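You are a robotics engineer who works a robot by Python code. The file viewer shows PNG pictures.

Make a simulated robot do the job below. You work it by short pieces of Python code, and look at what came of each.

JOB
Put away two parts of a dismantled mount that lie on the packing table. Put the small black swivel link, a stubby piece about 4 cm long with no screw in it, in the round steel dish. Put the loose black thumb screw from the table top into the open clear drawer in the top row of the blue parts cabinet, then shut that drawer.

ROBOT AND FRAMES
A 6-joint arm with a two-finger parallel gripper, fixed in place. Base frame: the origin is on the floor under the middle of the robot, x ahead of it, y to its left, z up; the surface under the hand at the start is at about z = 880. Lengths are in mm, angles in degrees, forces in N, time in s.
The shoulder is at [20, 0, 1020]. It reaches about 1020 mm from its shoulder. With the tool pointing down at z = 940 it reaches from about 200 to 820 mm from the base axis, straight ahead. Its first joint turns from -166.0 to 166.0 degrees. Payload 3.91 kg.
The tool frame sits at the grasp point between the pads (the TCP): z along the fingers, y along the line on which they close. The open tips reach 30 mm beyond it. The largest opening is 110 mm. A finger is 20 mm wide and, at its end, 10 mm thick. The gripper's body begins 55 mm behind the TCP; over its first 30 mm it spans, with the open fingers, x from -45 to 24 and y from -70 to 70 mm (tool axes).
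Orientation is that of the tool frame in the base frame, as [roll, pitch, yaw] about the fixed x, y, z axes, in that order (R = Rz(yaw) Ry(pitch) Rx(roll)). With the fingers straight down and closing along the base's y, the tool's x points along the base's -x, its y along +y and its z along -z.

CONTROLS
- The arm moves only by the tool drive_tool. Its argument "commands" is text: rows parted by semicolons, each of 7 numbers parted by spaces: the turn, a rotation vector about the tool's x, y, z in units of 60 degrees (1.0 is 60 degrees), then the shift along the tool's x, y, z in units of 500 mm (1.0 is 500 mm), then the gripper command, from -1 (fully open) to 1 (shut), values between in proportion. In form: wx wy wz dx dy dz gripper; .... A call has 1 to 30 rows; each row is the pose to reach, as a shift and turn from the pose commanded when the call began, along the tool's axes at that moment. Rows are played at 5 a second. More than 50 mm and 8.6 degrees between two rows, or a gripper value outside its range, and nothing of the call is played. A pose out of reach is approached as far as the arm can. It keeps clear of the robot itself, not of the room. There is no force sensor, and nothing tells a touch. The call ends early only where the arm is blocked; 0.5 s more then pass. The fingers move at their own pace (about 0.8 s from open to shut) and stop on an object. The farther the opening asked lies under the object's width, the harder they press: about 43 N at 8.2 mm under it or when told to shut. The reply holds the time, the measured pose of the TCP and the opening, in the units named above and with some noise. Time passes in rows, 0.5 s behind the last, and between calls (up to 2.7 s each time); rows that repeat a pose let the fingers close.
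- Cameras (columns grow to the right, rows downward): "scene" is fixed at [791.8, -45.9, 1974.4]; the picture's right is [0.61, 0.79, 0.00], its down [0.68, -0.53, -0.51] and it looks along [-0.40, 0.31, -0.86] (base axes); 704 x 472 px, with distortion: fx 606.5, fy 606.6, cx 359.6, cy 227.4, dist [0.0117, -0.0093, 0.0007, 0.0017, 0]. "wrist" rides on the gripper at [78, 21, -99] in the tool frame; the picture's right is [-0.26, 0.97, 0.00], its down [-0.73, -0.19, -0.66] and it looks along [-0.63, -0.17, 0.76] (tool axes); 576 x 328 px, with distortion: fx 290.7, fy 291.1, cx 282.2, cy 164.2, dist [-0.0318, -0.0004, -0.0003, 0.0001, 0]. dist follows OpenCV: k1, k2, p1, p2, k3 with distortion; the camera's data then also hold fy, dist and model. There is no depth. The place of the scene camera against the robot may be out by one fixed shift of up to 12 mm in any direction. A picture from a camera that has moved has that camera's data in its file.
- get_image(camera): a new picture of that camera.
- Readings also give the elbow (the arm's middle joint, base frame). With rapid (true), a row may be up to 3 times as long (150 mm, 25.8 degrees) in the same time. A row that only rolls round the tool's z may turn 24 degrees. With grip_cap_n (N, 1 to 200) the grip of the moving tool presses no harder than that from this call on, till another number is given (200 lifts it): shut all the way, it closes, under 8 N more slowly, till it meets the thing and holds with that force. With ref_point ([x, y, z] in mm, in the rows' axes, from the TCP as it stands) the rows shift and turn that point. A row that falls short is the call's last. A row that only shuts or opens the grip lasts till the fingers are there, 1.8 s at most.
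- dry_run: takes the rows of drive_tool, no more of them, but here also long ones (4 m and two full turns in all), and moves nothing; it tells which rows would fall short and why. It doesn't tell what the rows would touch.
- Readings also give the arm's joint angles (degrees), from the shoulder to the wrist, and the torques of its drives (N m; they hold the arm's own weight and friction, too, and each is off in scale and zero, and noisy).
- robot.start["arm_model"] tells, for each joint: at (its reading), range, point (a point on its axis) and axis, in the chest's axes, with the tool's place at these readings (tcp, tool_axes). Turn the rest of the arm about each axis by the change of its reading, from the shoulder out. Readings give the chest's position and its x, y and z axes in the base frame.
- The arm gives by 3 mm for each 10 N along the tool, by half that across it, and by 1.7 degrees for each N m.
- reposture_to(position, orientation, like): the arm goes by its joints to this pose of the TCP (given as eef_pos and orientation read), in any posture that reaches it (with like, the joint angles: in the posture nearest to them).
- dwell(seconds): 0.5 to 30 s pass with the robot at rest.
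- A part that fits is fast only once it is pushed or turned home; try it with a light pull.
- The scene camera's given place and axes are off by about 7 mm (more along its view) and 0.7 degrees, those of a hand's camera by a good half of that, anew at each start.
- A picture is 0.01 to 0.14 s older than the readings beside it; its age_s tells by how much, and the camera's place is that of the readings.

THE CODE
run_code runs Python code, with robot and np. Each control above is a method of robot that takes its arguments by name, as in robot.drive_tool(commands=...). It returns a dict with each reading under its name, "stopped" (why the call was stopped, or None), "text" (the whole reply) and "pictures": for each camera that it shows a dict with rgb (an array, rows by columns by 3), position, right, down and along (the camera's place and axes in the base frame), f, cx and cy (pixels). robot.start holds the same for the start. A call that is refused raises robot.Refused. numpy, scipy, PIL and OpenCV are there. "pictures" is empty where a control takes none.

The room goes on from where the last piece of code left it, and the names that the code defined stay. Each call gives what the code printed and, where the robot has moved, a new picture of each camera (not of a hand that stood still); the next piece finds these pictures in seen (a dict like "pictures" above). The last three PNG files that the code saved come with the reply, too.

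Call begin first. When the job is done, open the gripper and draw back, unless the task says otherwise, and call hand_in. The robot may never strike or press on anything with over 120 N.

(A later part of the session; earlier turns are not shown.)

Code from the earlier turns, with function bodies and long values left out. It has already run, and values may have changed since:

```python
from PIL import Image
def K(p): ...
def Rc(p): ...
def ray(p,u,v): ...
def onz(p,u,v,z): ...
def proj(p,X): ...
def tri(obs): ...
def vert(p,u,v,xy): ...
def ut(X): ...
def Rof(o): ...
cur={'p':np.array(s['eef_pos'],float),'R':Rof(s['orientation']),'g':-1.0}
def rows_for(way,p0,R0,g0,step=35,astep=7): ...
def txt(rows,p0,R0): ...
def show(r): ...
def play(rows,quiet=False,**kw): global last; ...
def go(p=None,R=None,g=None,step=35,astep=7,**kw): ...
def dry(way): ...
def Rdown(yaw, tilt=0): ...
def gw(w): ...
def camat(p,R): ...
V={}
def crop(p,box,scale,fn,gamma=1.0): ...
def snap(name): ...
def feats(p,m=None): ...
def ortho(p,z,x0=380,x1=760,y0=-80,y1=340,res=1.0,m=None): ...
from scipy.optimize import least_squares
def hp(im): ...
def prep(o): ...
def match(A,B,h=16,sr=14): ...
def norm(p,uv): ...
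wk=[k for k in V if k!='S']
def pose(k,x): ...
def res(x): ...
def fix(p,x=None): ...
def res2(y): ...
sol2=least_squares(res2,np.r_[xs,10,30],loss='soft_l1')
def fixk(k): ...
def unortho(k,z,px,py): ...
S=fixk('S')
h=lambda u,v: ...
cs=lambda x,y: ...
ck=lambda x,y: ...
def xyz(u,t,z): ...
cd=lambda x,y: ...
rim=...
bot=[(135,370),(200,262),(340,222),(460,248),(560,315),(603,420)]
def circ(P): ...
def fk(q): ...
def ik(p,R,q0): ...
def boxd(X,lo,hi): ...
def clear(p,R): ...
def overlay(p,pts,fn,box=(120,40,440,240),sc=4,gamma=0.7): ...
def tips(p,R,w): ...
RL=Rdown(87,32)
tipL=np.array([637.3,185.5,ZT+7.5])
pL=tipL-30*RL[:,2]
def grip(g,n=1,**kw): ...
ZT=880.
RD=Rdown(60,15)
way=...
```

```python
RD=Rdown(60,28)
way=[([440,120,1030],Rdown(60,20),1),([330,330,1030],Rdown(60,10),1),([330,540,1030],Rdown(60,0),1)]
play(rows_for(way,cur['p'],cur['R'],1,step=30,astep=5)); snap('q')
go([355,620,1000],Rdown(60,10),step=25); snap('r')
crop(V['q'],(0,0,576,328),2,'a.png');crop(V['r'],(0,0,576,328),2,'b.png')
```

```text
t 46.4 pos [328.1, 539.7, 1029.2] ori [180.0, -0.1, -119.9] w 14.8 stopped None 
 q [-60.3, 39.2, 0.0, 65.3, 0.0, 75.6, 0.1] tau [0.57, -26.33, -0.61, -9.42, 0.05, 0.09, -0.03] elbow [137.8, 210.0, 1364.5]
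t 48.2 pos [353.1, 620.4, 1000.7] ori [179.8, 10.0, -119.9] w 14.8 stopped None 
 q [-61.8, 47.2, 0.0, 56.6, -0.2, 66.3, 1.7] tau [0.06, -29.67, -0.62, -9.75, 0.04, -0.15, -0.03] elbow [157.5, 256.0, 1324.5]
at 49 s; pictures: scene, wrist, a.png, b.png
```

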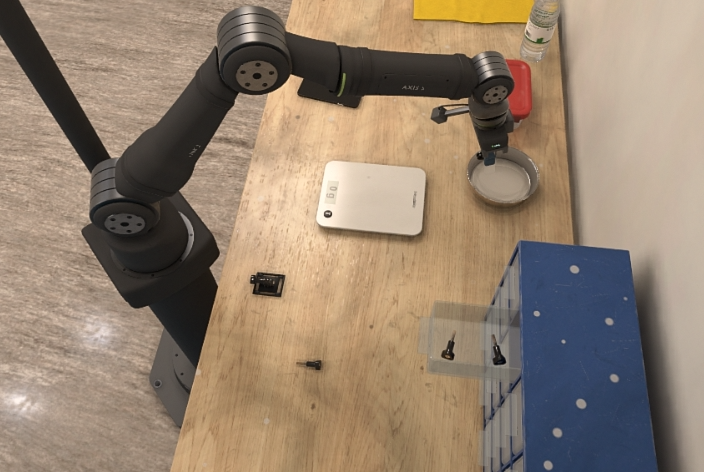

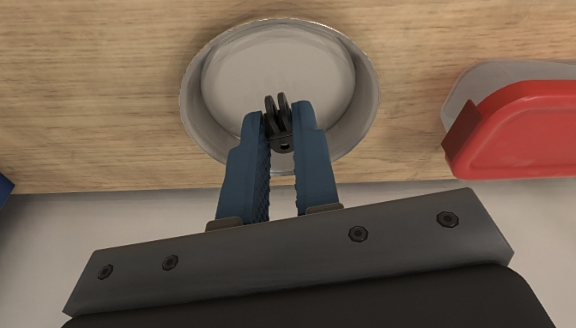

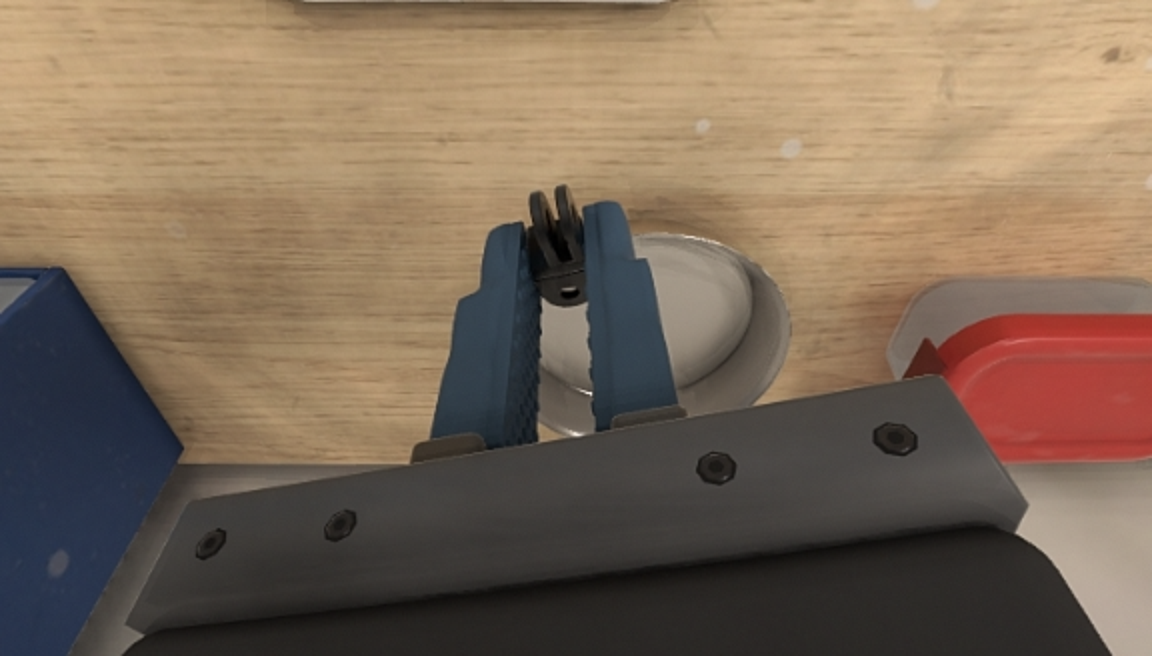

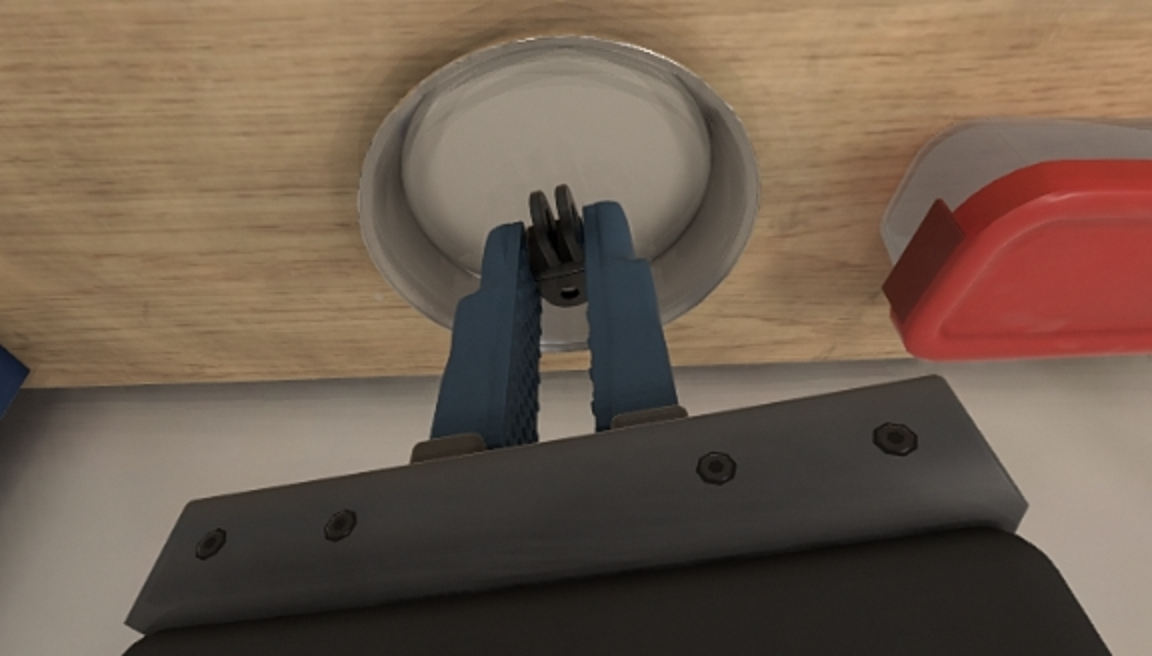

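```python
Vq,Vr=fix(V['q']),fix(V['r'])
rimr=[h(*q) for q in [(360,200),(385,120),(460,57),(560,36),(660,57),(730,110),(761,190),(735,265),(665,325),(565,351),(445,325),(385,272)]]
botr=[h(*q) for q in [(402,165),(420,225),(475,275),(650,260),(695,215),(711,160),(695,110)]]
rimq=[h(*q) for q in [(680,234),(745,258),(791,325),(770,380),(580,436)]]
botq=[h(*q) for q in [(752,300),(730,355),(680,388),(585,391),(545,376)]]
def fitc(sets,z0):
    def f(x): return np.concatenate([[np.linalg.norm(onz(p,*q,x[2])[:2]-x[:2])-x[3] for q in L] for p,L in sets])
    r=least_squares(f,[378,663,z0,70]);return r.x,abs(r.fun).max()
print(fitc([(Vr,rimr),(Vq,rimq),(S,[cd(*q) for q in rim])],910))
print(fitc([(Vr,botr),(Vq,botq),(S,[cd(*q) for q in bot])],884))
print('red lid',tri([(Vr,*h(920,357)),(S,528,115)]),onz(S,508,118,960))
```

```text
(array([382.4, 655.5, 920.3,  73.6]), np.float64(2.8123438202900957))
(array([383.2, 655.5, 893.6,  62.3]), np.float64(2.7732247220266757))
red lid (array([311.7, 796.9, 945.7]), [4.2, 4.2]) [301.8 741.5 960. ]
at 49 s; pictures: none, as the robot has not moved
```

```python
RD=Rdown(60,31);hd=np.array([.5,.866,0]);pD=np.array([382.5,656,0])-6*hd
go(pD+[0,0,975],RD,step=20,astep=5)
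go(pD+[0,0,935],RD,step=12)
def probe(d,n,thr=1.3,j=(1,3)):
    base=None
    for i in range(n):
        r=go(cur['p']+np.array(d),quiet=True);tau=np.array(r['joint torques'])
        print(cur['p'],r['eef_pos'],r['orientation'],tau.tolist())
        if base is None: base=tau
        elif abs(tau-base)[list(j)].sum()>thr: return True
    return False
print(probe([0,0,-2.5],8,thr=1.8))
snap('s');crop(V['s'],(160,40,420,220),4,'a.png',0.8)
```

```text
t 50.0 pos [380.1, 649.9, 974.0] ori [179.9, 30.9, -119.9] w 14.8 stopped None 
 q [-61.2, 45.9, 0.0, 67.0, -0.7, 36.2, 1.5] tau [-0.06, -29.07, -0.38, -9.47, 0.05, -0.68, -0.01] elbow [154.5, 246.7, 1334.8]
t 51.2 pos [379.7, 649.7, 933.8] ori [179.9, 30.8, -119.9] w 14.8 stopped None 
 q [-61.2, 48.6, 0.0, 68.6, -0.8, 31.9, 1.6] tau [-0.46, -28.83, -0.36, -9.12, -0.03, -0.59, 0.04] elbow [160.5, 259.7, 1322.1]
[379.5 650.8 932.5] [378.9, 650.7, 931.8] [179.9, 30.8, -119.9] [-0.17, -29.12, -0.37, -9.11, -0.05, -0.66, 0.02]
[379.5 650.8 930. ] [378.4, 649.6, 930.4] [179.9, 30.8, -119.9] [0.03, -28.79, -0.6, -9.27, -0.02, -0.65, 0.08]
[379.5 650.8 927.5] [379.2, 650.1, 928.0] [179.9, 30.8, -119.9] [-0.4, -28.56, -0.37, -9.03, 0.01, -0.67, 0.07]
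[379.5 650.8 925. ] [378.5, 650.6, 925.4] [179.9, 30.8, -119.9] [-0.15, -28.29, -0.6, -9.0, 0.03, -0.72, 0.02]
[379.5 650.8 922.5] [378.5, 650.6, 925.0] [179.9, 30.9, -119.9] [0.1, -25.71, -0.35, -7.91, -0.09, -0.41, 0.04]
True
at 54 s; pictures: scene, wrist, a.png
```

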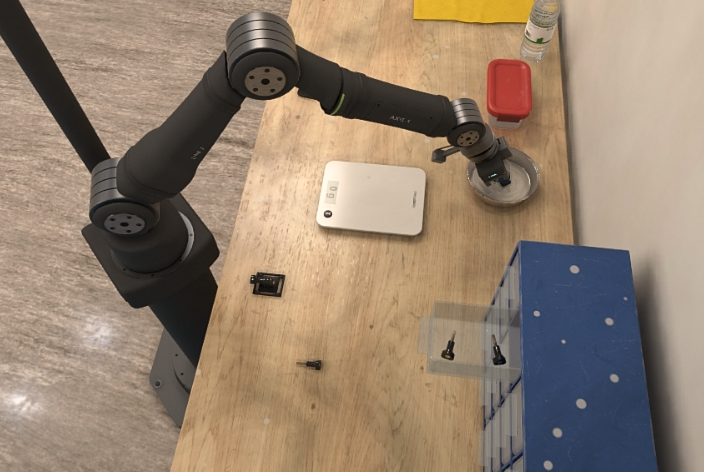

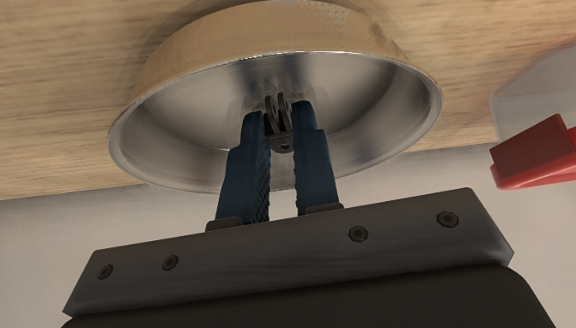

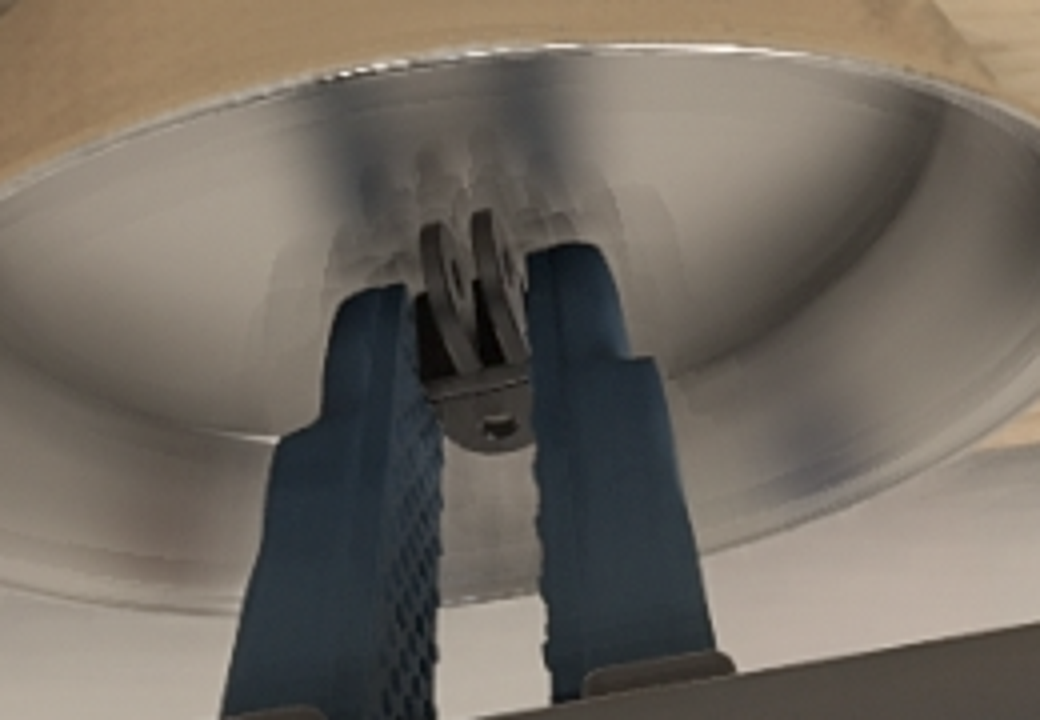

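```python
go(cur['p']+[0,0,3],quiet=True)
grip(gw(24),3,quiet=True);grip(gw(42),4)
snap('t');crop(V['t'],(160,40,420,220),4,'a.png',0.8)
go(cur['p']-40*RD[:,2],step=12,quiet=True)
go([355,620,1010],Rdown(60,10),step=25);snap('u');crop(V['u'],(160,0,420,200),4,'b.png',0.8)
```

```text
t 57.1 pos [378.5, 650.5, 925.1] ori [179.9, 30.8, -119.9] w 41.8 stopped None 
 q [-61.2, 49.3, 0.0, 68.9, -0.8, 31.0, 1.7] tau [-0.16, -28.53, -0.43, -9.06, -0.03, -0.58, 0.01] elbow [165.0, 262.0, 1316.8]
t 60.2 pos [353.9, 617.8, 1010.3] ori [179.8, 9.8, -119.9] w 41.8 stopped None 
 q [-61.7, 46.6, 0.0, 56.3, -0.1, 67.2, 1.6] tau [0.25, -28.28, -0.27, -10.0, 0.01, -0.24, 0.02] elbow [153.9, 247.4, 1331.3]
at 61 s; pictures: scene, wrist, a.png, b.png
```

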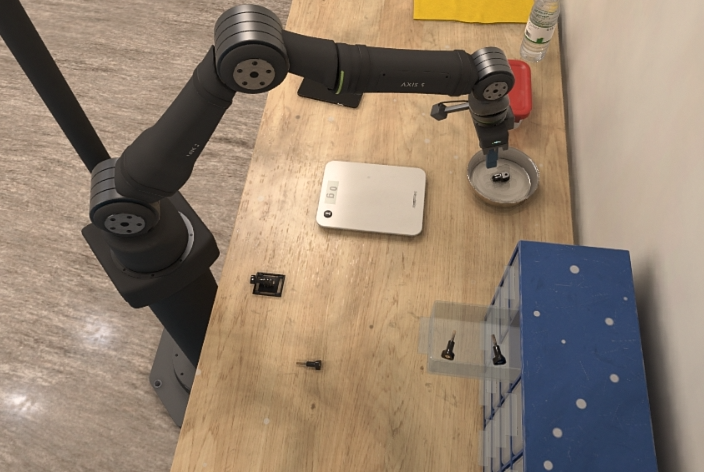

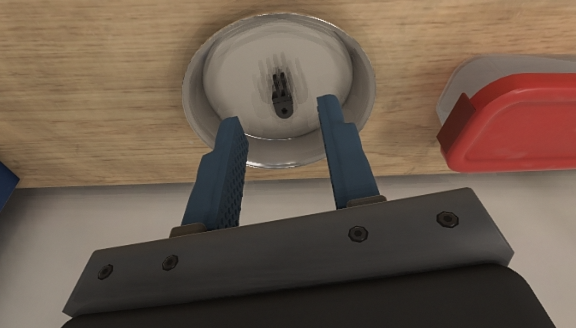

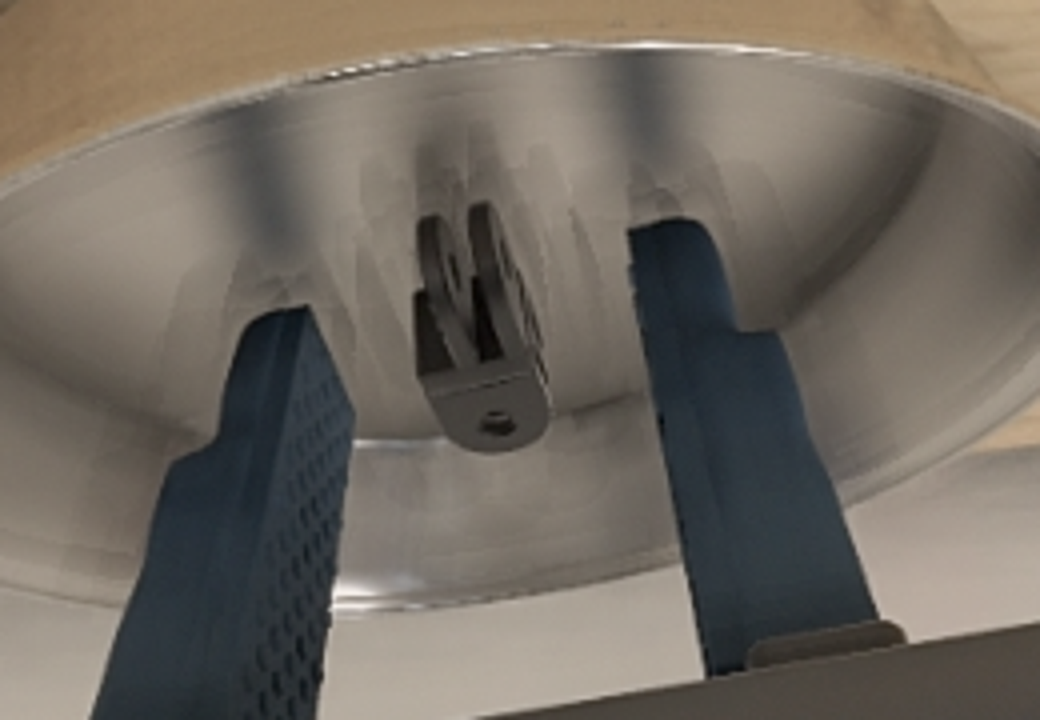

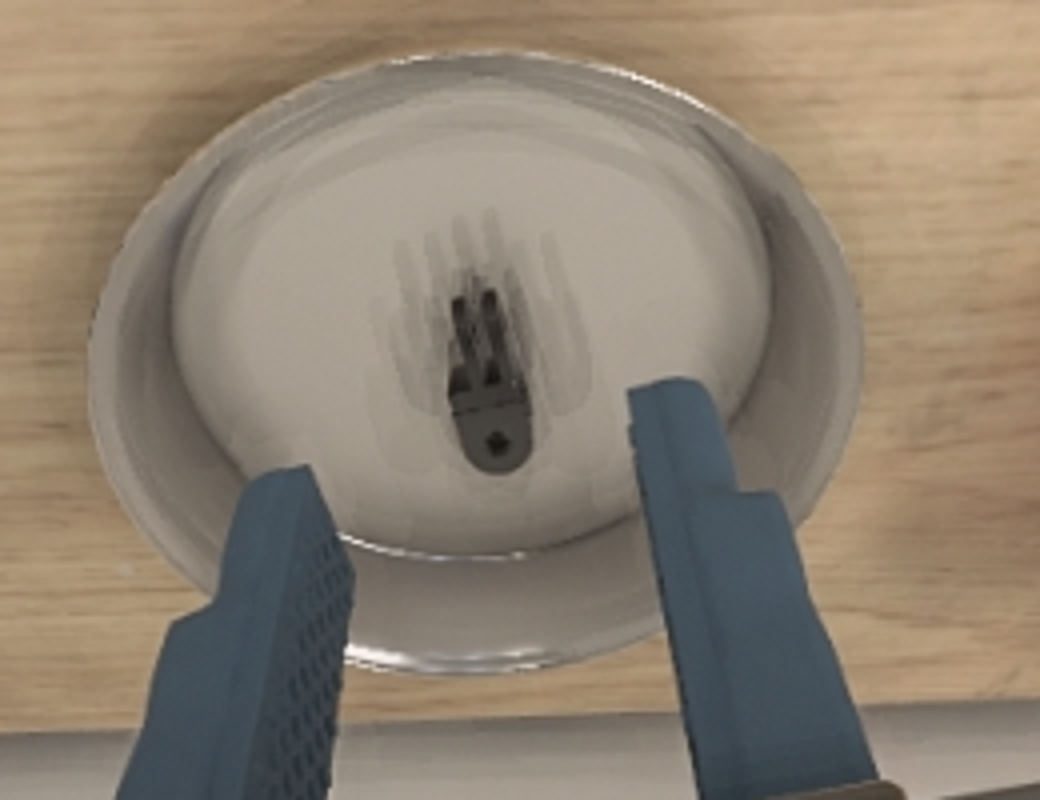

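```python
way=[([330,540,1040],Rdown(60,0),gw(42)),([340,300,1040],Rdown(52,0),gw(42)),([445,80,1000],Rdown(50,0),gw(42))]
play(rows_for(way,cur['p'],cur['R'],cur['g'],step=35,astep=5)); snap('v')
go([458,95,955],Rdown(50,0),step=20); snap('w')
ims=[ortho(q,ZT+7,425,495,65,135,0.2)[0] for q in (fixk('b'),fixk('h'),fixk('g'),S,fix(V['v']),fix(V['w']))]
im=np.vstack([np.hstack(ims[:3]),np.hstack(ims[3:])]);Image.fromarray((255*(im/255.)**0.6).astype(np.uint8)).save('a.png')
crop(V['w'],(200,20,380,160),6,'b.png',0.6)
```

```text
t 64.7 pos [445.6, 79.1, 1000.4] ori [179.7, -0.1, -129.8] w 41.8 stopped None 
 q [-10.4, 17.8, 0.0, 101.8, 0.1, 60.6, -39.8] tau [-0.42, -15.65, -0.52, -8.48, -0.03, -0.07, 0.05] elbow [117.2, 19.0, 1427.4]
t 66.1 pos [456.0, 93.1, 955.7] ori [180.0, -0.2, -129.7] w 41.8 stopped None 
 q [-12.1, 23.3, 0.0, 102.2, -0.1, 54.7, -38.0] tau [-0.18, -17.1, -0.62, -7.59, 0.07, -0.05, -0.03] elbow [156.0, 28.4, 1420.5]
at 67 s; pictures: scene, wrist, a.png, b.png
```

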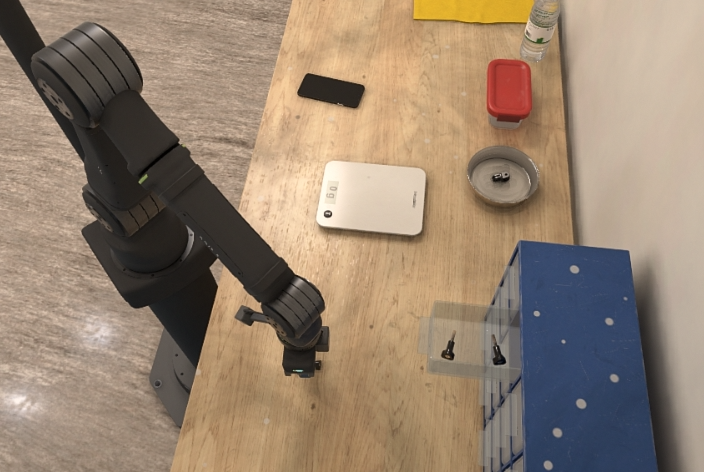

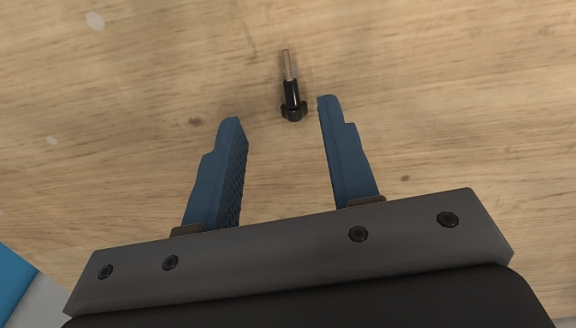

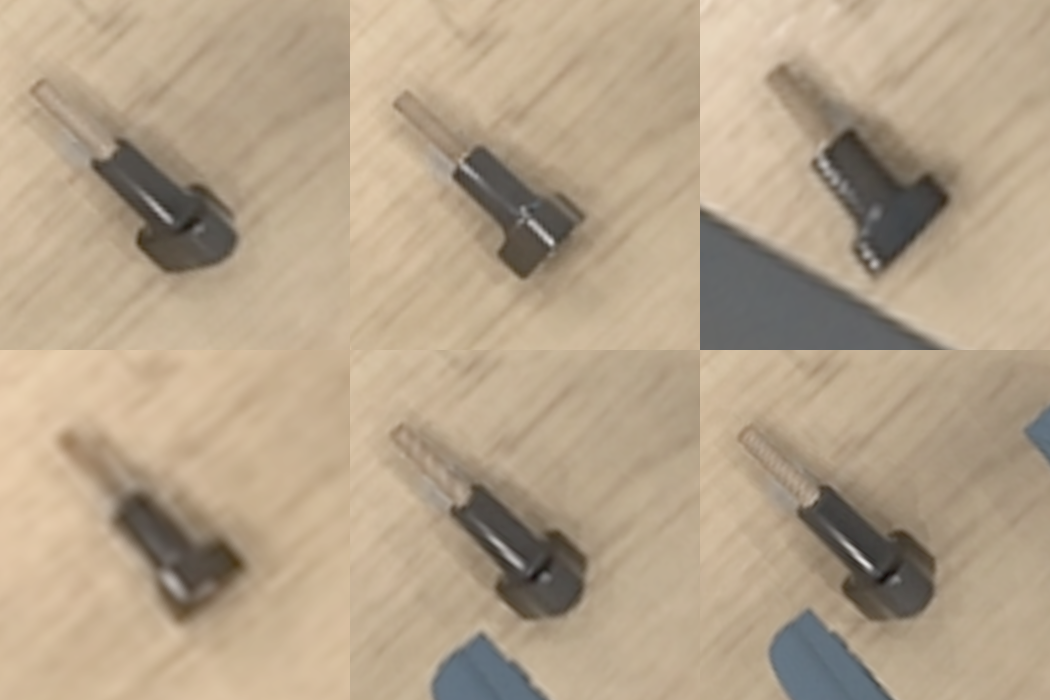

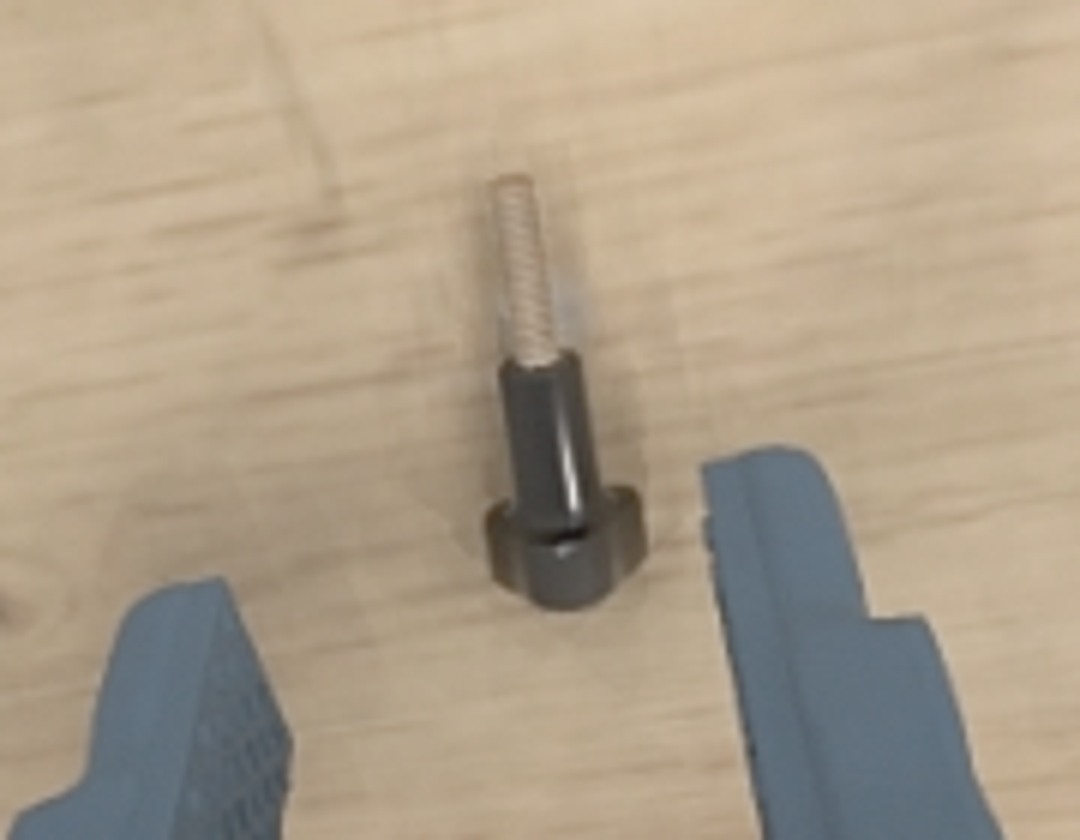

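```python
sol3=least_squares(lambda y:np.r_[res2(y),(y[6]-880.3)/0.15],sol2.x,loss='soft_l1');xs=sol3.x[:-2];print(xs[:13].round(2).tolist(),sol3.x[-2:])
Sold=S
def uo(q,px,py): return proj(q,[[425+px*.2,65+py*.2,ZT+7]])[0]
xsn=xs;xs=sol2.x[:-2]
old=dict(b=fixk('b'),h=fixk('h'),g=fixk('g'),S=Sold,v=fix(V['v']),w=fix(V['w']));xs=xsn
new=dict(b=fixk('b'),h=fixk('h'),g=fixk('g'),S=fixk('S'),v=fix(V['v']),w=fix(V['w']));S=new['S']
for n,L in dict(tip=dict(b=(39,88),h=(52,99),g=(79,73),S=(67,85),v=(48,81),w=(46,82)),bar=dict(b=(107,150),h=(116,160),g=(133,146),S=(128,153),v=(114,146),w=(111,147))).items():
    print(n,tri([(new[k],*uo(old[k],*v)) for k,v in L.items()]))
for k,v in dict(h=(167,218),g=(177,205),S=(173,208)).items(): print(k,onz(new[k],*uo(old[k],*v),ZT+7))
RS=Rdown(48);pS=np.array([452,98.5,911.])
go(pS+[0,0,18],RS,gw(34),step=10);snap('x')
overlay(V['x'],tips(pS,RS,34)+tips(pS,RS,9.5),'a.png',box=(200,50,380,190),sc=6,gamma=0.6)
```

```text
Traceback (most recent call last):
  File "code22", line 2, in <lambda>
    sol3=least_squares(lambda y:np.r_[res2(y),(y[6]-880.3)/0.15],sol2.x,loss='soft_l1');xs=sol3.x[:-2];print(xs[:13].round(2).tolist(),sol3.x[-2:])
                                      ~~~~^^^
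  File "code8", line 6, in res2
    return np.r_[res(x),((proj(fix(c00,x),t)-tipobs)/0.5).ravel(),(y[-2]-10)/1.,(y[-1]-30)/0.7]
                 ~~~^^^
  File "code7", line 44, in res
    r=[];P={k:pose(k,x) for k in V}
              ~~~~^^^^^
  File "code7", line 40, in pose
    i=13+6*wk.index(k)
           ~~~~~~~~^^^
ValueError: 'i' is not in list
at 67 s; pictures: none, as the robot has not moved
```

```python
Vall=V;V={k:Vall[k] for k in wk+['S']}
sol3=least_squares(lambda y:np.r_[res2(y),(y[6]-880.3)/0.15],sol2.x,loss='soft_l1');V=Vall
xs=sol3.x[:-2];print(xs[:13].round(2).tolist(),sol3.x[-2:])
Sold=S
def uo(q,px,py): return proj(q,[[425+px*.2,65+py*.2,ZT+7]])[0]
xsn=xs;xs=sol2.x[:-2]
old=dict(b=fixk('b'),h=fixk('h'),g=fixk('g'),S=Sold,v=fix(V['v']),w=fix(V['w']));xs=xsn
new=dict(b=fixk('b'),h=fixk('h'),g=fixk('g'),S=fixk('S'),v=fix(V['v']),w=fix(V['w']));S=new['S']
for n,L in dict(tip=dict(b=(39,88),h=(52,99),g=(79,73),S=(67,85),v=(48,81),w=(46,82)),bar=dict(b=(107,150),h=(116,160),g=(133,146),S=(128,153),v=(114,146),w=(111,147))).items():
    print(n,tri([(new[k],*uo(old[k],*v)) for k,v in L.items()]))
for k,v in dict(h=(167,218),g=(177,205),S=(173,208)).items(): print(k,onz(new[k],*uo(old[k],*v),ZT+7))
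RS=Rdown(48);pS=np.array([452,98.5,911.])
go(pS+[0,0,18],RS,gw(34),step=10);snap('x')
overlay(V['x'],tips(pS,RS,34)+tips(pS,RS,9.5),'a.png',box=(200,50,380,190),sc=6,gamma=0.6)
```

```text
[-0.61, 0.13, -9.21, -0.31, 0.66, -0.06, 880.28, -2.01, 0.28, -15.26, 0.59, 0.09, 0.42] [ 9.5 27.2]
tip (array([436.3,  83.3, 882. ]), [0.4, 0.3, 0.7, 0.5, 0.4, 0.3])
bar (array([449.1,  96.1, 884.7]), [0.2, 0.2, 0.9, 0.1, 0.6, 0.4])
h [458.9 108.3 887. ]
g [459.2 107.7 887. ]
S [458.8 107.  887. ]
t 67.5 pos [450.3, 97.7, 929.4] ori [180.0, -0.1, -131.8] w 33.8 stopped None 
 q [-12.8, 25.4, 0.0, 104.2, -0.1, 50.5, -35.3] tau [-0.24, -18.28, -0.28, -7.28, -0.05, 0.04, 0.04] elbow [170.3, 34.2, 1413.4]
at 68 s; pictures: scene, wrist, a.png
```

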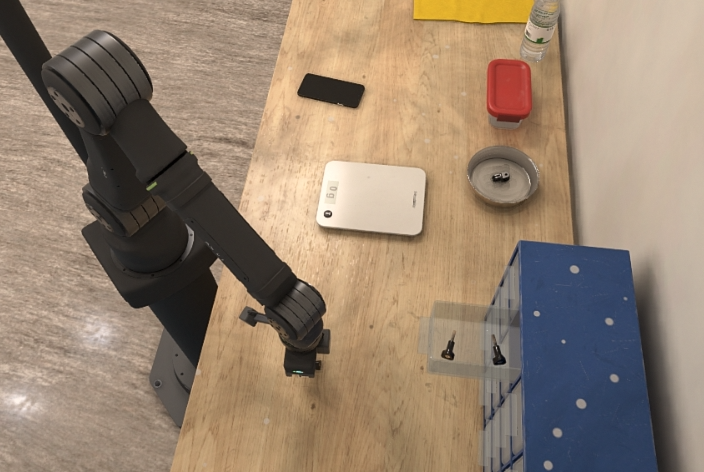

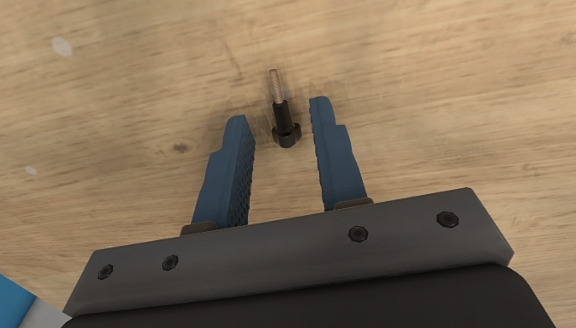

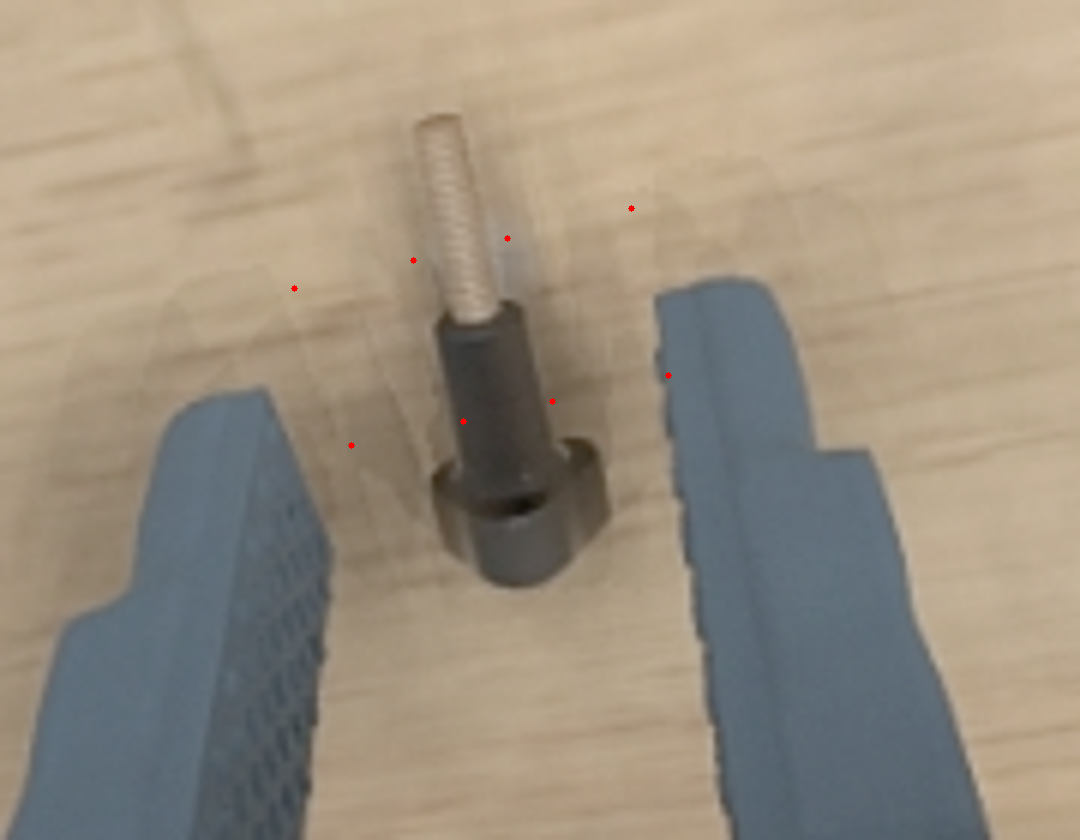

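```python
go(pS+[0,0,5],RS,step=6)
print(probe([0,0,-1.2],7,thr=1.3))
snap('y');crop(V['y'],(200,50,380,190),6,'a.png',0.6)
```

```text
t 68.9 pos [449.4, 98.8, 916.6] ori [180.0, -0.1, -131.8] w 33.8 stopped None 
 q [-12.9, 26.7, 0.0, 104.7, -0.1, 48.6, -35.3] tau [0.32, -18.12, -0.68, -7.48, 0.02, 0.03, -0.05] elbow [178.5, 36.4, 1409.3]
[452.   98.5 914.8] [450.3, 97.0, 916.4] [180.0, -0.1, -131.8] [0.18, -17.73, -0.34, -6.96, 0.01, 0.0, -0.01]
[452.   98.5 913.6] [449.6, 97.5, 913.5] [180.0, -0.1, -131.8] [-0.32, -18.05, -0.41, -6.9, -0.04, -0.01, 0.02]
[452.   98.5 912.4] [450.6, 97.6, 912.9] [180.0, -0.1, -131.8] [-0.44, -17.87, -0.6, -7.04, -0.01, -0.04, 0.02]
[452.   98.5 911.2] [450.1, 97.5, 911.7] [180.0, -0.1, -131.8] [-0.2, -17.94, -0.47, -6.78, 0.01, -0.05, 0.02]
[452.   98.5 910. ] [451.2, 98.1, 909.9] [180.0, -0.1, -131.8] [-0.15, -17.79, -0.4, -6.69, -0.03, -0.03, 0.01]
[452.   98.5 908.8] [450.8, 97.8, 909.3] [180.0, -0.1, -131.8] [0.37, -18.67, -0.63, -6.71, 0.02, 0.08, 0.01]
[452.   98.5 907.6] [450.8, 97.8, 909.2] [180.0, -0.1, -131.8] [-0.17, -16.14, -0.45, -6.06, 0.02, -0.12, 0.0]
True
at 73 s; pictures: scene, wrist, a.png
```

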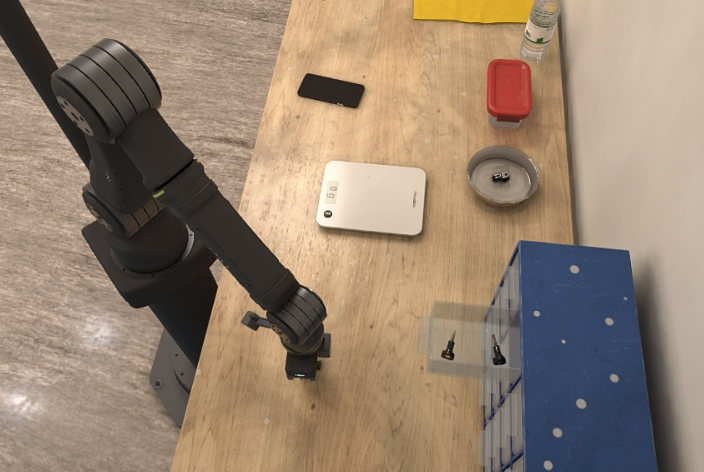

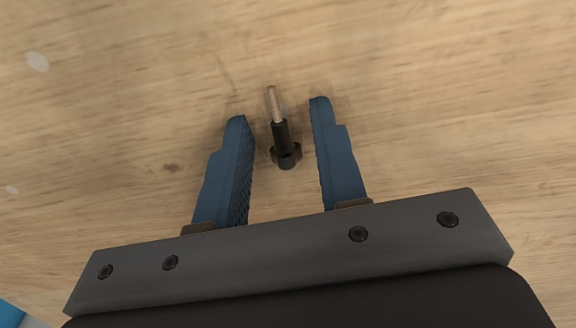

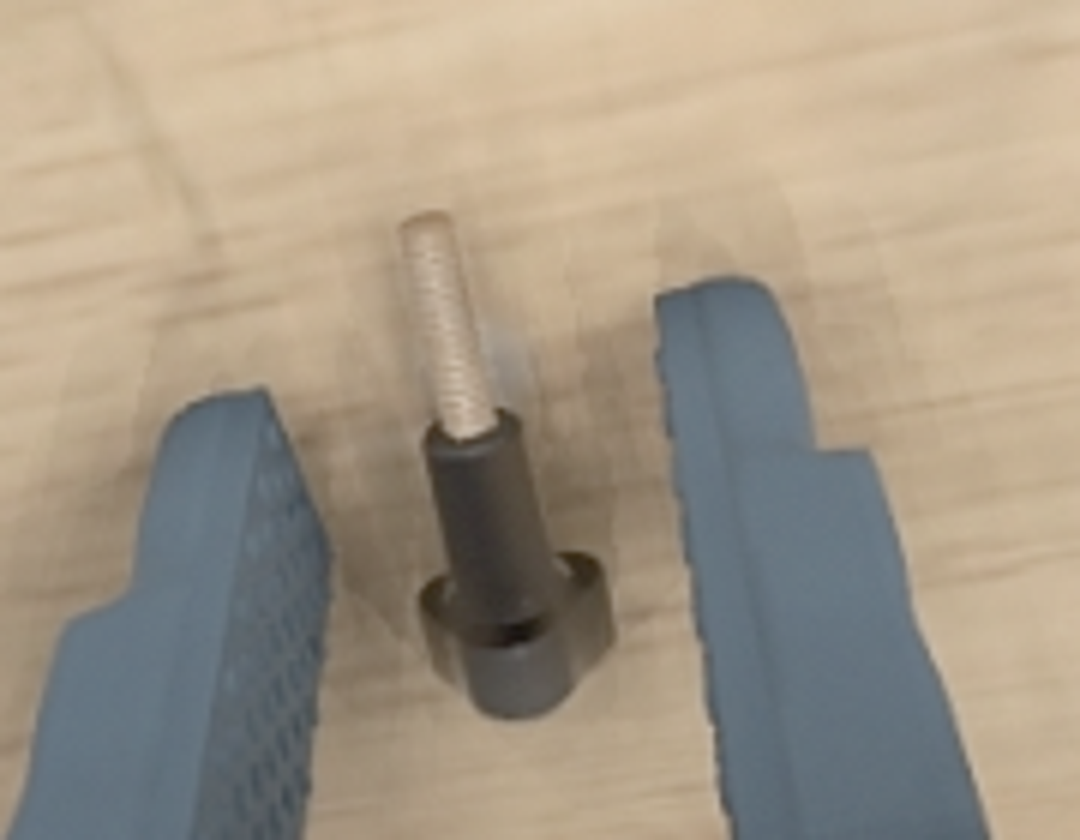

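```python
p=cur['p'].copy();p[2]=910.0
go(p,quiet=True)
go(p-1.5*RS[:,0]-1.2*RS[:,1],quiet=False)
grip(1,7,grip_cap_n=20);snap('z')
go(cur['p']+[0,0,30],step=10);snap('z2')
crop(V['z'],(200,50,380,190),5,'a.png',0.6);crop(V['z2'],(200,50,380,190),5,'b.png',0.6)
```

```text
t 73.5 pos [452.3, 98.3, 911.0] ori [180.0, -0.1, -131.8] w 33.8 stopped None 
 q [-12.8, 27.4, 0.0, 104.7, -0.1, 47.9, -35.3] tau [0.07, -17.84, -0.47, -6.97, -0.04, 0.12, -0.02] elbow [183.4, 38.8, 1406.3]
t 76.7 pos [452.3, 98.3, 911.0] ori [180.0, -0.1, -131.8] w 8.5 stopped None 
 q [-12.8, 27.4, 0.0, 104.7, -0.1, 47.9, -35.3] tau [-0.11, -18.35, -0.44, -6.78, -0.05, 0.05, 0.02] elbow [183.4, 38.8, 1406.3]
t 78.3 pos [453.9, 98.4, 940.5] ori [-179.9, -0.1, -131.8] w 8.5 stopped None 
 q [-12.8, 24.5, 0.0, 103.3, -0.1, 52.2, -35.3] tau [-0.02, -16.47, -0.55, -7.61, -0.03, 0.1, -0.02] elbow [164.1, 32.7, 1415.0]
at 79 s; pictures: scene, wrist, a.png, b.png
```

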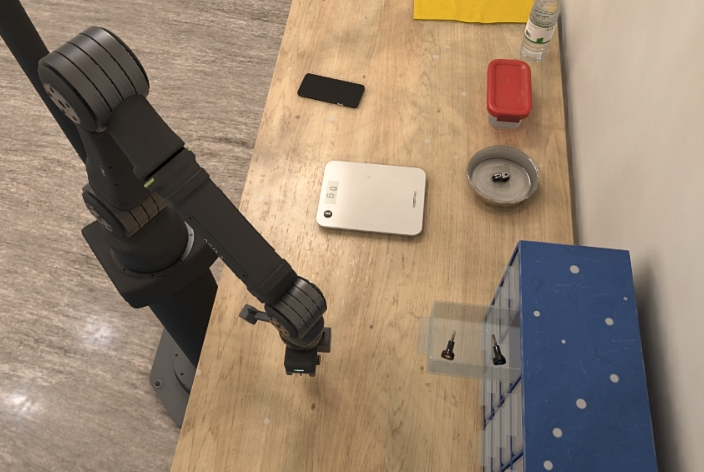

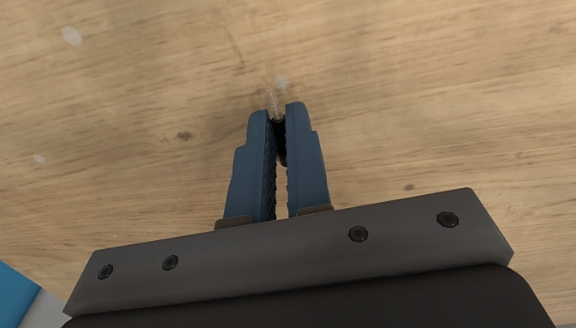

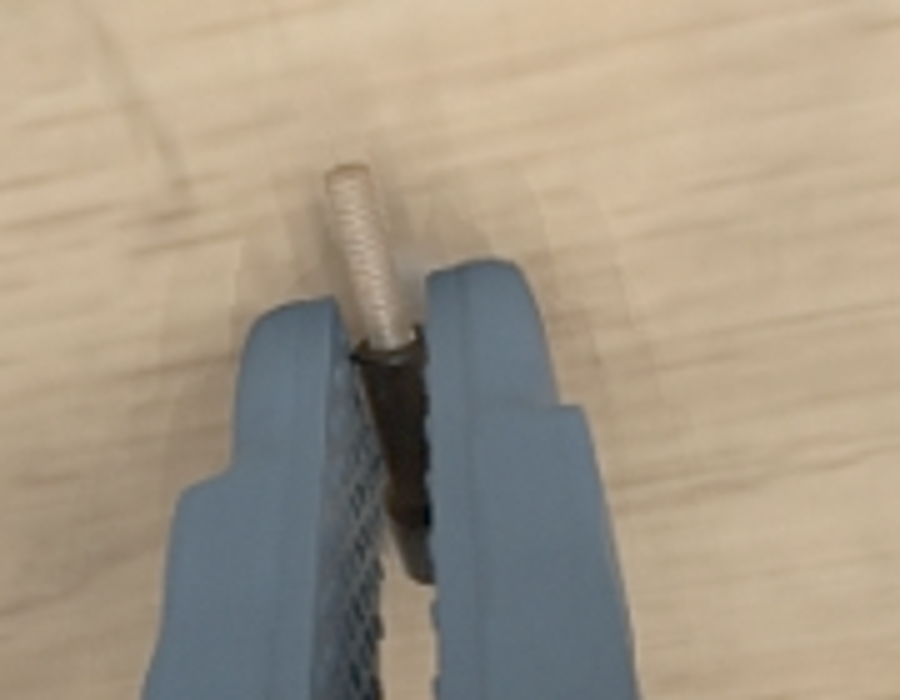

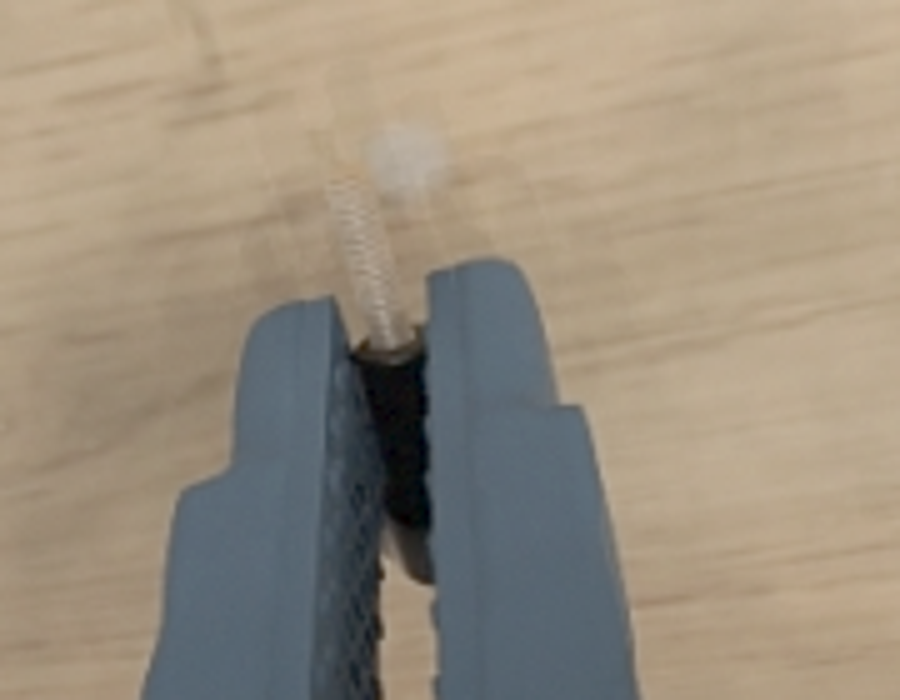

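```python
Vi,Vj,Vk=[fix(V[k]) for k in 'ijk']
fL=tri([(S,484.5,319),(fixk('0'),496,46),(Vi,*h(784,274)),(Vk,*h(777,143))]);print(fL,'top',vert(S,520,241,fL[0][:2]))
for n,o in dict(handleL=[(S,*cs(82,295)),(Vk,*ck(455,148))],handleR=[(S,*cs(62,588)),(Vk,*ck(162,280))],topR=[(S,*cs(145,640)),(Vk,*ck(112,470))],topL=[(S,*cs(200,165)),(Vk,*ck(612,255))],botL=[(S,*cs(160,305)),(Vk,*ck(560,112))],botR=[(S,*cs(145,745)),(Vk,*ck(160,290))],sc1=[(S,447.5,355),(Vj,*h(606,288)),(Vk,*h(573,266))],sc2=[(S,499,360.5),(Vj,*h(626,368)),(Vk,*h(620,353))]).items():
    X,e=tri(o);print(n,X,e,ut(X))
RP=Rdown(-45.5)
way=[([455,100,1100],Rdown(20),1),([480,130,1230],Rdown(-45.5),1),(xyz(-150,150,1230),RP,1),(xyz(-55,150,1225),RP,1),(xyz(-55,150,1138),RP,1)]
dry(way)
for p,R,g in way: clear(np.array(p,float),R)
```

```text
(array([585.4, 416.3, 879.6]), [2.7, 1.9, 1.1, 2.8]) top (array([ 585.6,  416.4, 1174.5]), np.float64(0.2490846965734174))
handleL [ 575.7  232.6 1142.6] [1.2, 1.2] [-135.8  124.3 1142.6]
handleR [ 614.6  193.8 1141.7] [1.0, 1.0] [-135.2  179.2 1141.7]
topR [ 636.2  192.1 1169.5] [2.4, 2.4] [-121.   195.6 1169.5]
topL [ 575.8  257.5 1165.3] [1.0, 1.0] [-118.2  106.6 1165.3]
botL [ 576.7  255.6 1106.2] [1.6, 1.6] [-119.   108.6 1106.2]
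botR [ 637.4  197.2 1102.8] [0.5, 0.5] [-116.7  192.8 1102.8]
sc1 [ 638.1  233.8 1116. ] [1.3, 0.6, 1.6] [ -90.5  167.2 1116. ]
sc2 [ 689.4  285.  1116.9] [0.7, 0.2, 0.7] [ -18.   166.6 1116.9]
every row is in reach
q [-12.9  13.3   0.   91.5  -0.   75.3  -7.1] wrist [ 455.  100. 1305.] [[226, 180, 208], [328, 300, 306]]
q [-15.8  14.6   0.   71.   -0.   94.4  61.3] wrist [ 480.   129.9 1435. ] [[302, 186, 293], [370, 286, 355]]
q [-19.9  32.6   0.   46.7  -0.  100.7  65.4] wrist [ 583.5  204.3 1435. ] [[265, 123, 267], [295, 179, 287]]
q [-23.2  50.2   0.   18.4  -0.  111.4  68.7] wrist [ 651.3  270.9 1430. ] [[211, 117, 262], [253, 119, 258]]
q [-23.2  46.9   0.   36.8  -0.   96.3  68.7] wrist [ 651.3  270.9 1343. ] [[165, 30, 175], [175, 47, 172]]
at 79 s; pictures: scene, wrist
```

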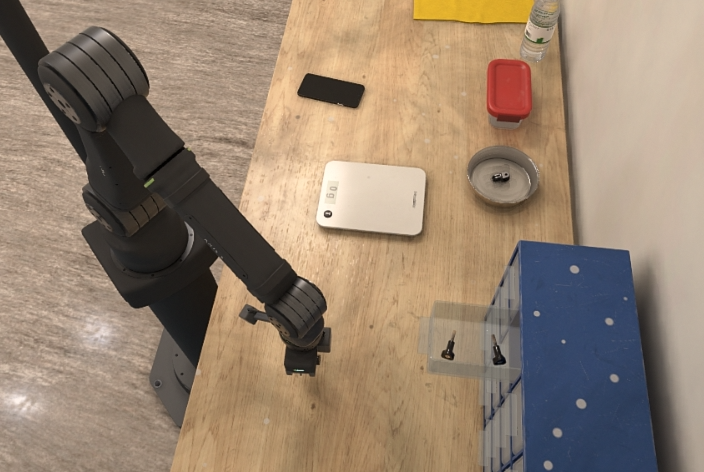

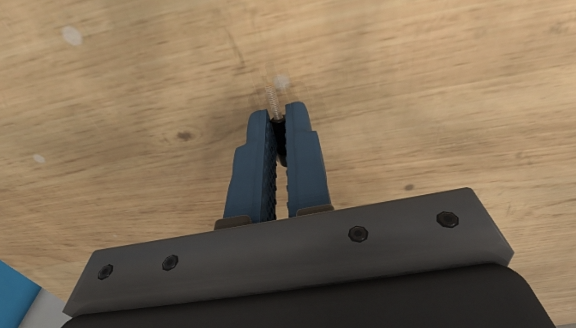

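```python
way=[([455,100,1100],Rdown(20),1),([480,130,1225],RP,1),(xyz(-170,150,1225),RP,1)]
play(rows_for(way,cur['p'],cur['R'],1,step=28,astep=6));snap('A')
go(xyz(-56,150,1220),step=15);snap('B')
box=[xyz(u,t,z) for u in(-118,0) for t in(107,195) for z in (1105,1167)]
overlay(V['B'],box+tips(xyz(-56,150,1140),RP,9),'a.png',box=(100,0,480,240),sc=3,gamma=0.8)
```

```text
t 83.4 pos [568.7, 189.4, 1224.4] ori [-179.6, 0.0, 134.6] w 8.5 stopped None 
 q [-19.1, 29.6, 0.0, 51.7, -0.1, 98.9, 64.5] tau [0.21, -23.62, -0.63, -9.95, 0.07, -0.05, -0.01] elbow [191.8, 58.3, 1397.1]
t 85.8 pos [651.9, 270.0, 1219.3] ori [-179.8, 0.0, 134.6] w 8.5 stopped None 
 q [-23.2, 49.7, 0.0, 20.1, -0.1, 110.4, 68.5] tau [-0.15, -29.69, -0.6, -9.66, -0.01, -0.09, 0.02] elbow [297.4, 119.1, 1320.7]
at 86 s; pictures: scene, wrist, a.png
```

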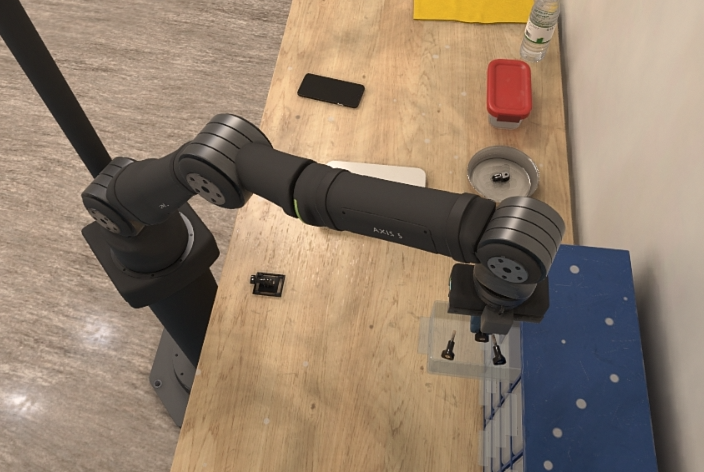

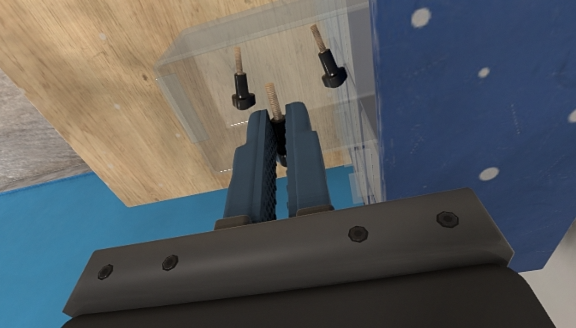

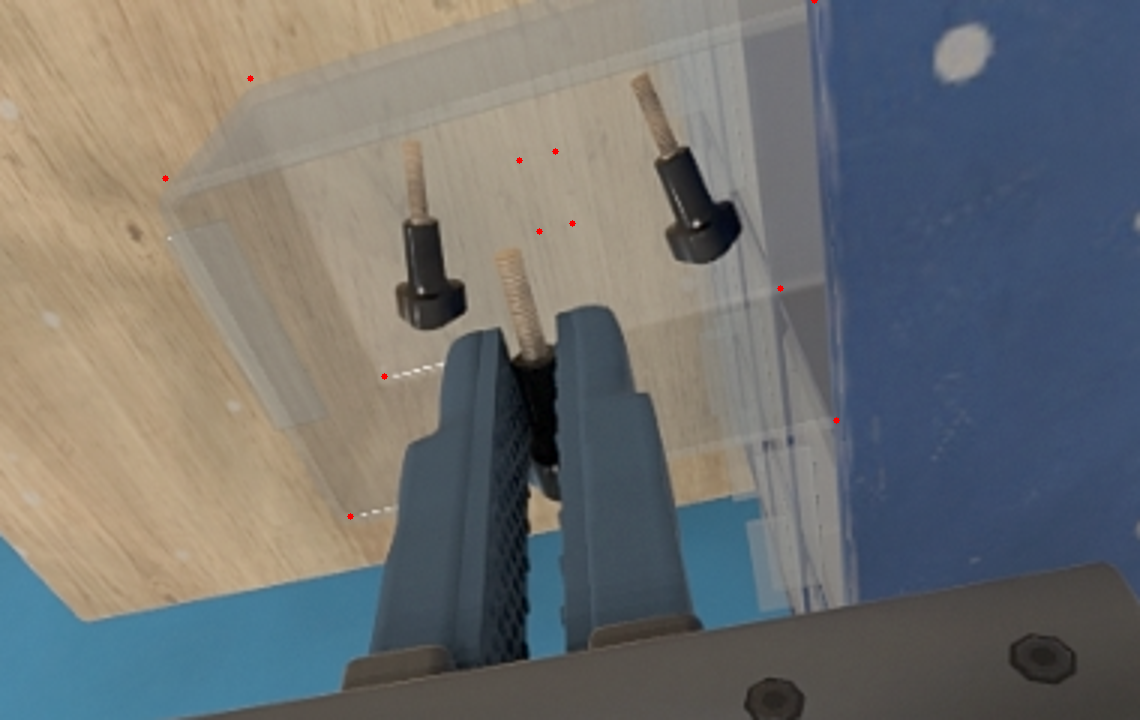

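```python
go(xyz(-55,149,1185),step=12,quiet=True)
go(xyz(-55,149,1156),step=8);snap('C')
VB=fix(V['B']);cb=lambda x,y:(100+(x+.5)/3-.5,(y+.5)/3-.5)
for n,o in dict(t1=[(S,*cs(357,408)),(Vk,*ck(538,324)),(VB,*cb(412,145))],t2=[(S,*cs(665,440)),(Vk,*ck(637,535)),(VB,*cb(639,78))],b1=[(S,*cs(333,492)),(Vk,*ck(443,352)),(VB,*cb(421,222))],b2=[(S,*cs(688,530)),(Vk,*ck(568,587)),(VB,*cb(672,155))]).items():
    X,e=tri(o);print(n,ut(X),e)
crop(V['C'],(100,0,480,240),3,'a.png',0.8)
```

```text
t 88.4 pos [650.5, 271.1, 1154.4] ori [-179.8, -0.1, 134.7] w 8.5 stopped None 
 q [-23.3, 47.1, 0.0, 33.9, -0.1, 99.2, 68.7] tau [0.45, -29.86, -0.64, -10.16, -0.04, -0.01, -0.02] elbow [283.5, 113.1, 1327.2]
t1 [ -83.5  128.2 1114.8] [0.8, 1.5, 0.8]
t2 [ -27.8  127.4 1114.6] [0.8, 1.0, 0.7]
b1 [ -87.3  146.2 1117.5] [0.7, 1.1, 0.5]
b2 [ -23.6  145.2 1117.6] [0.8, 1.4, 0.7]
at 89 s; pictures: scene, wrist, a.png
```

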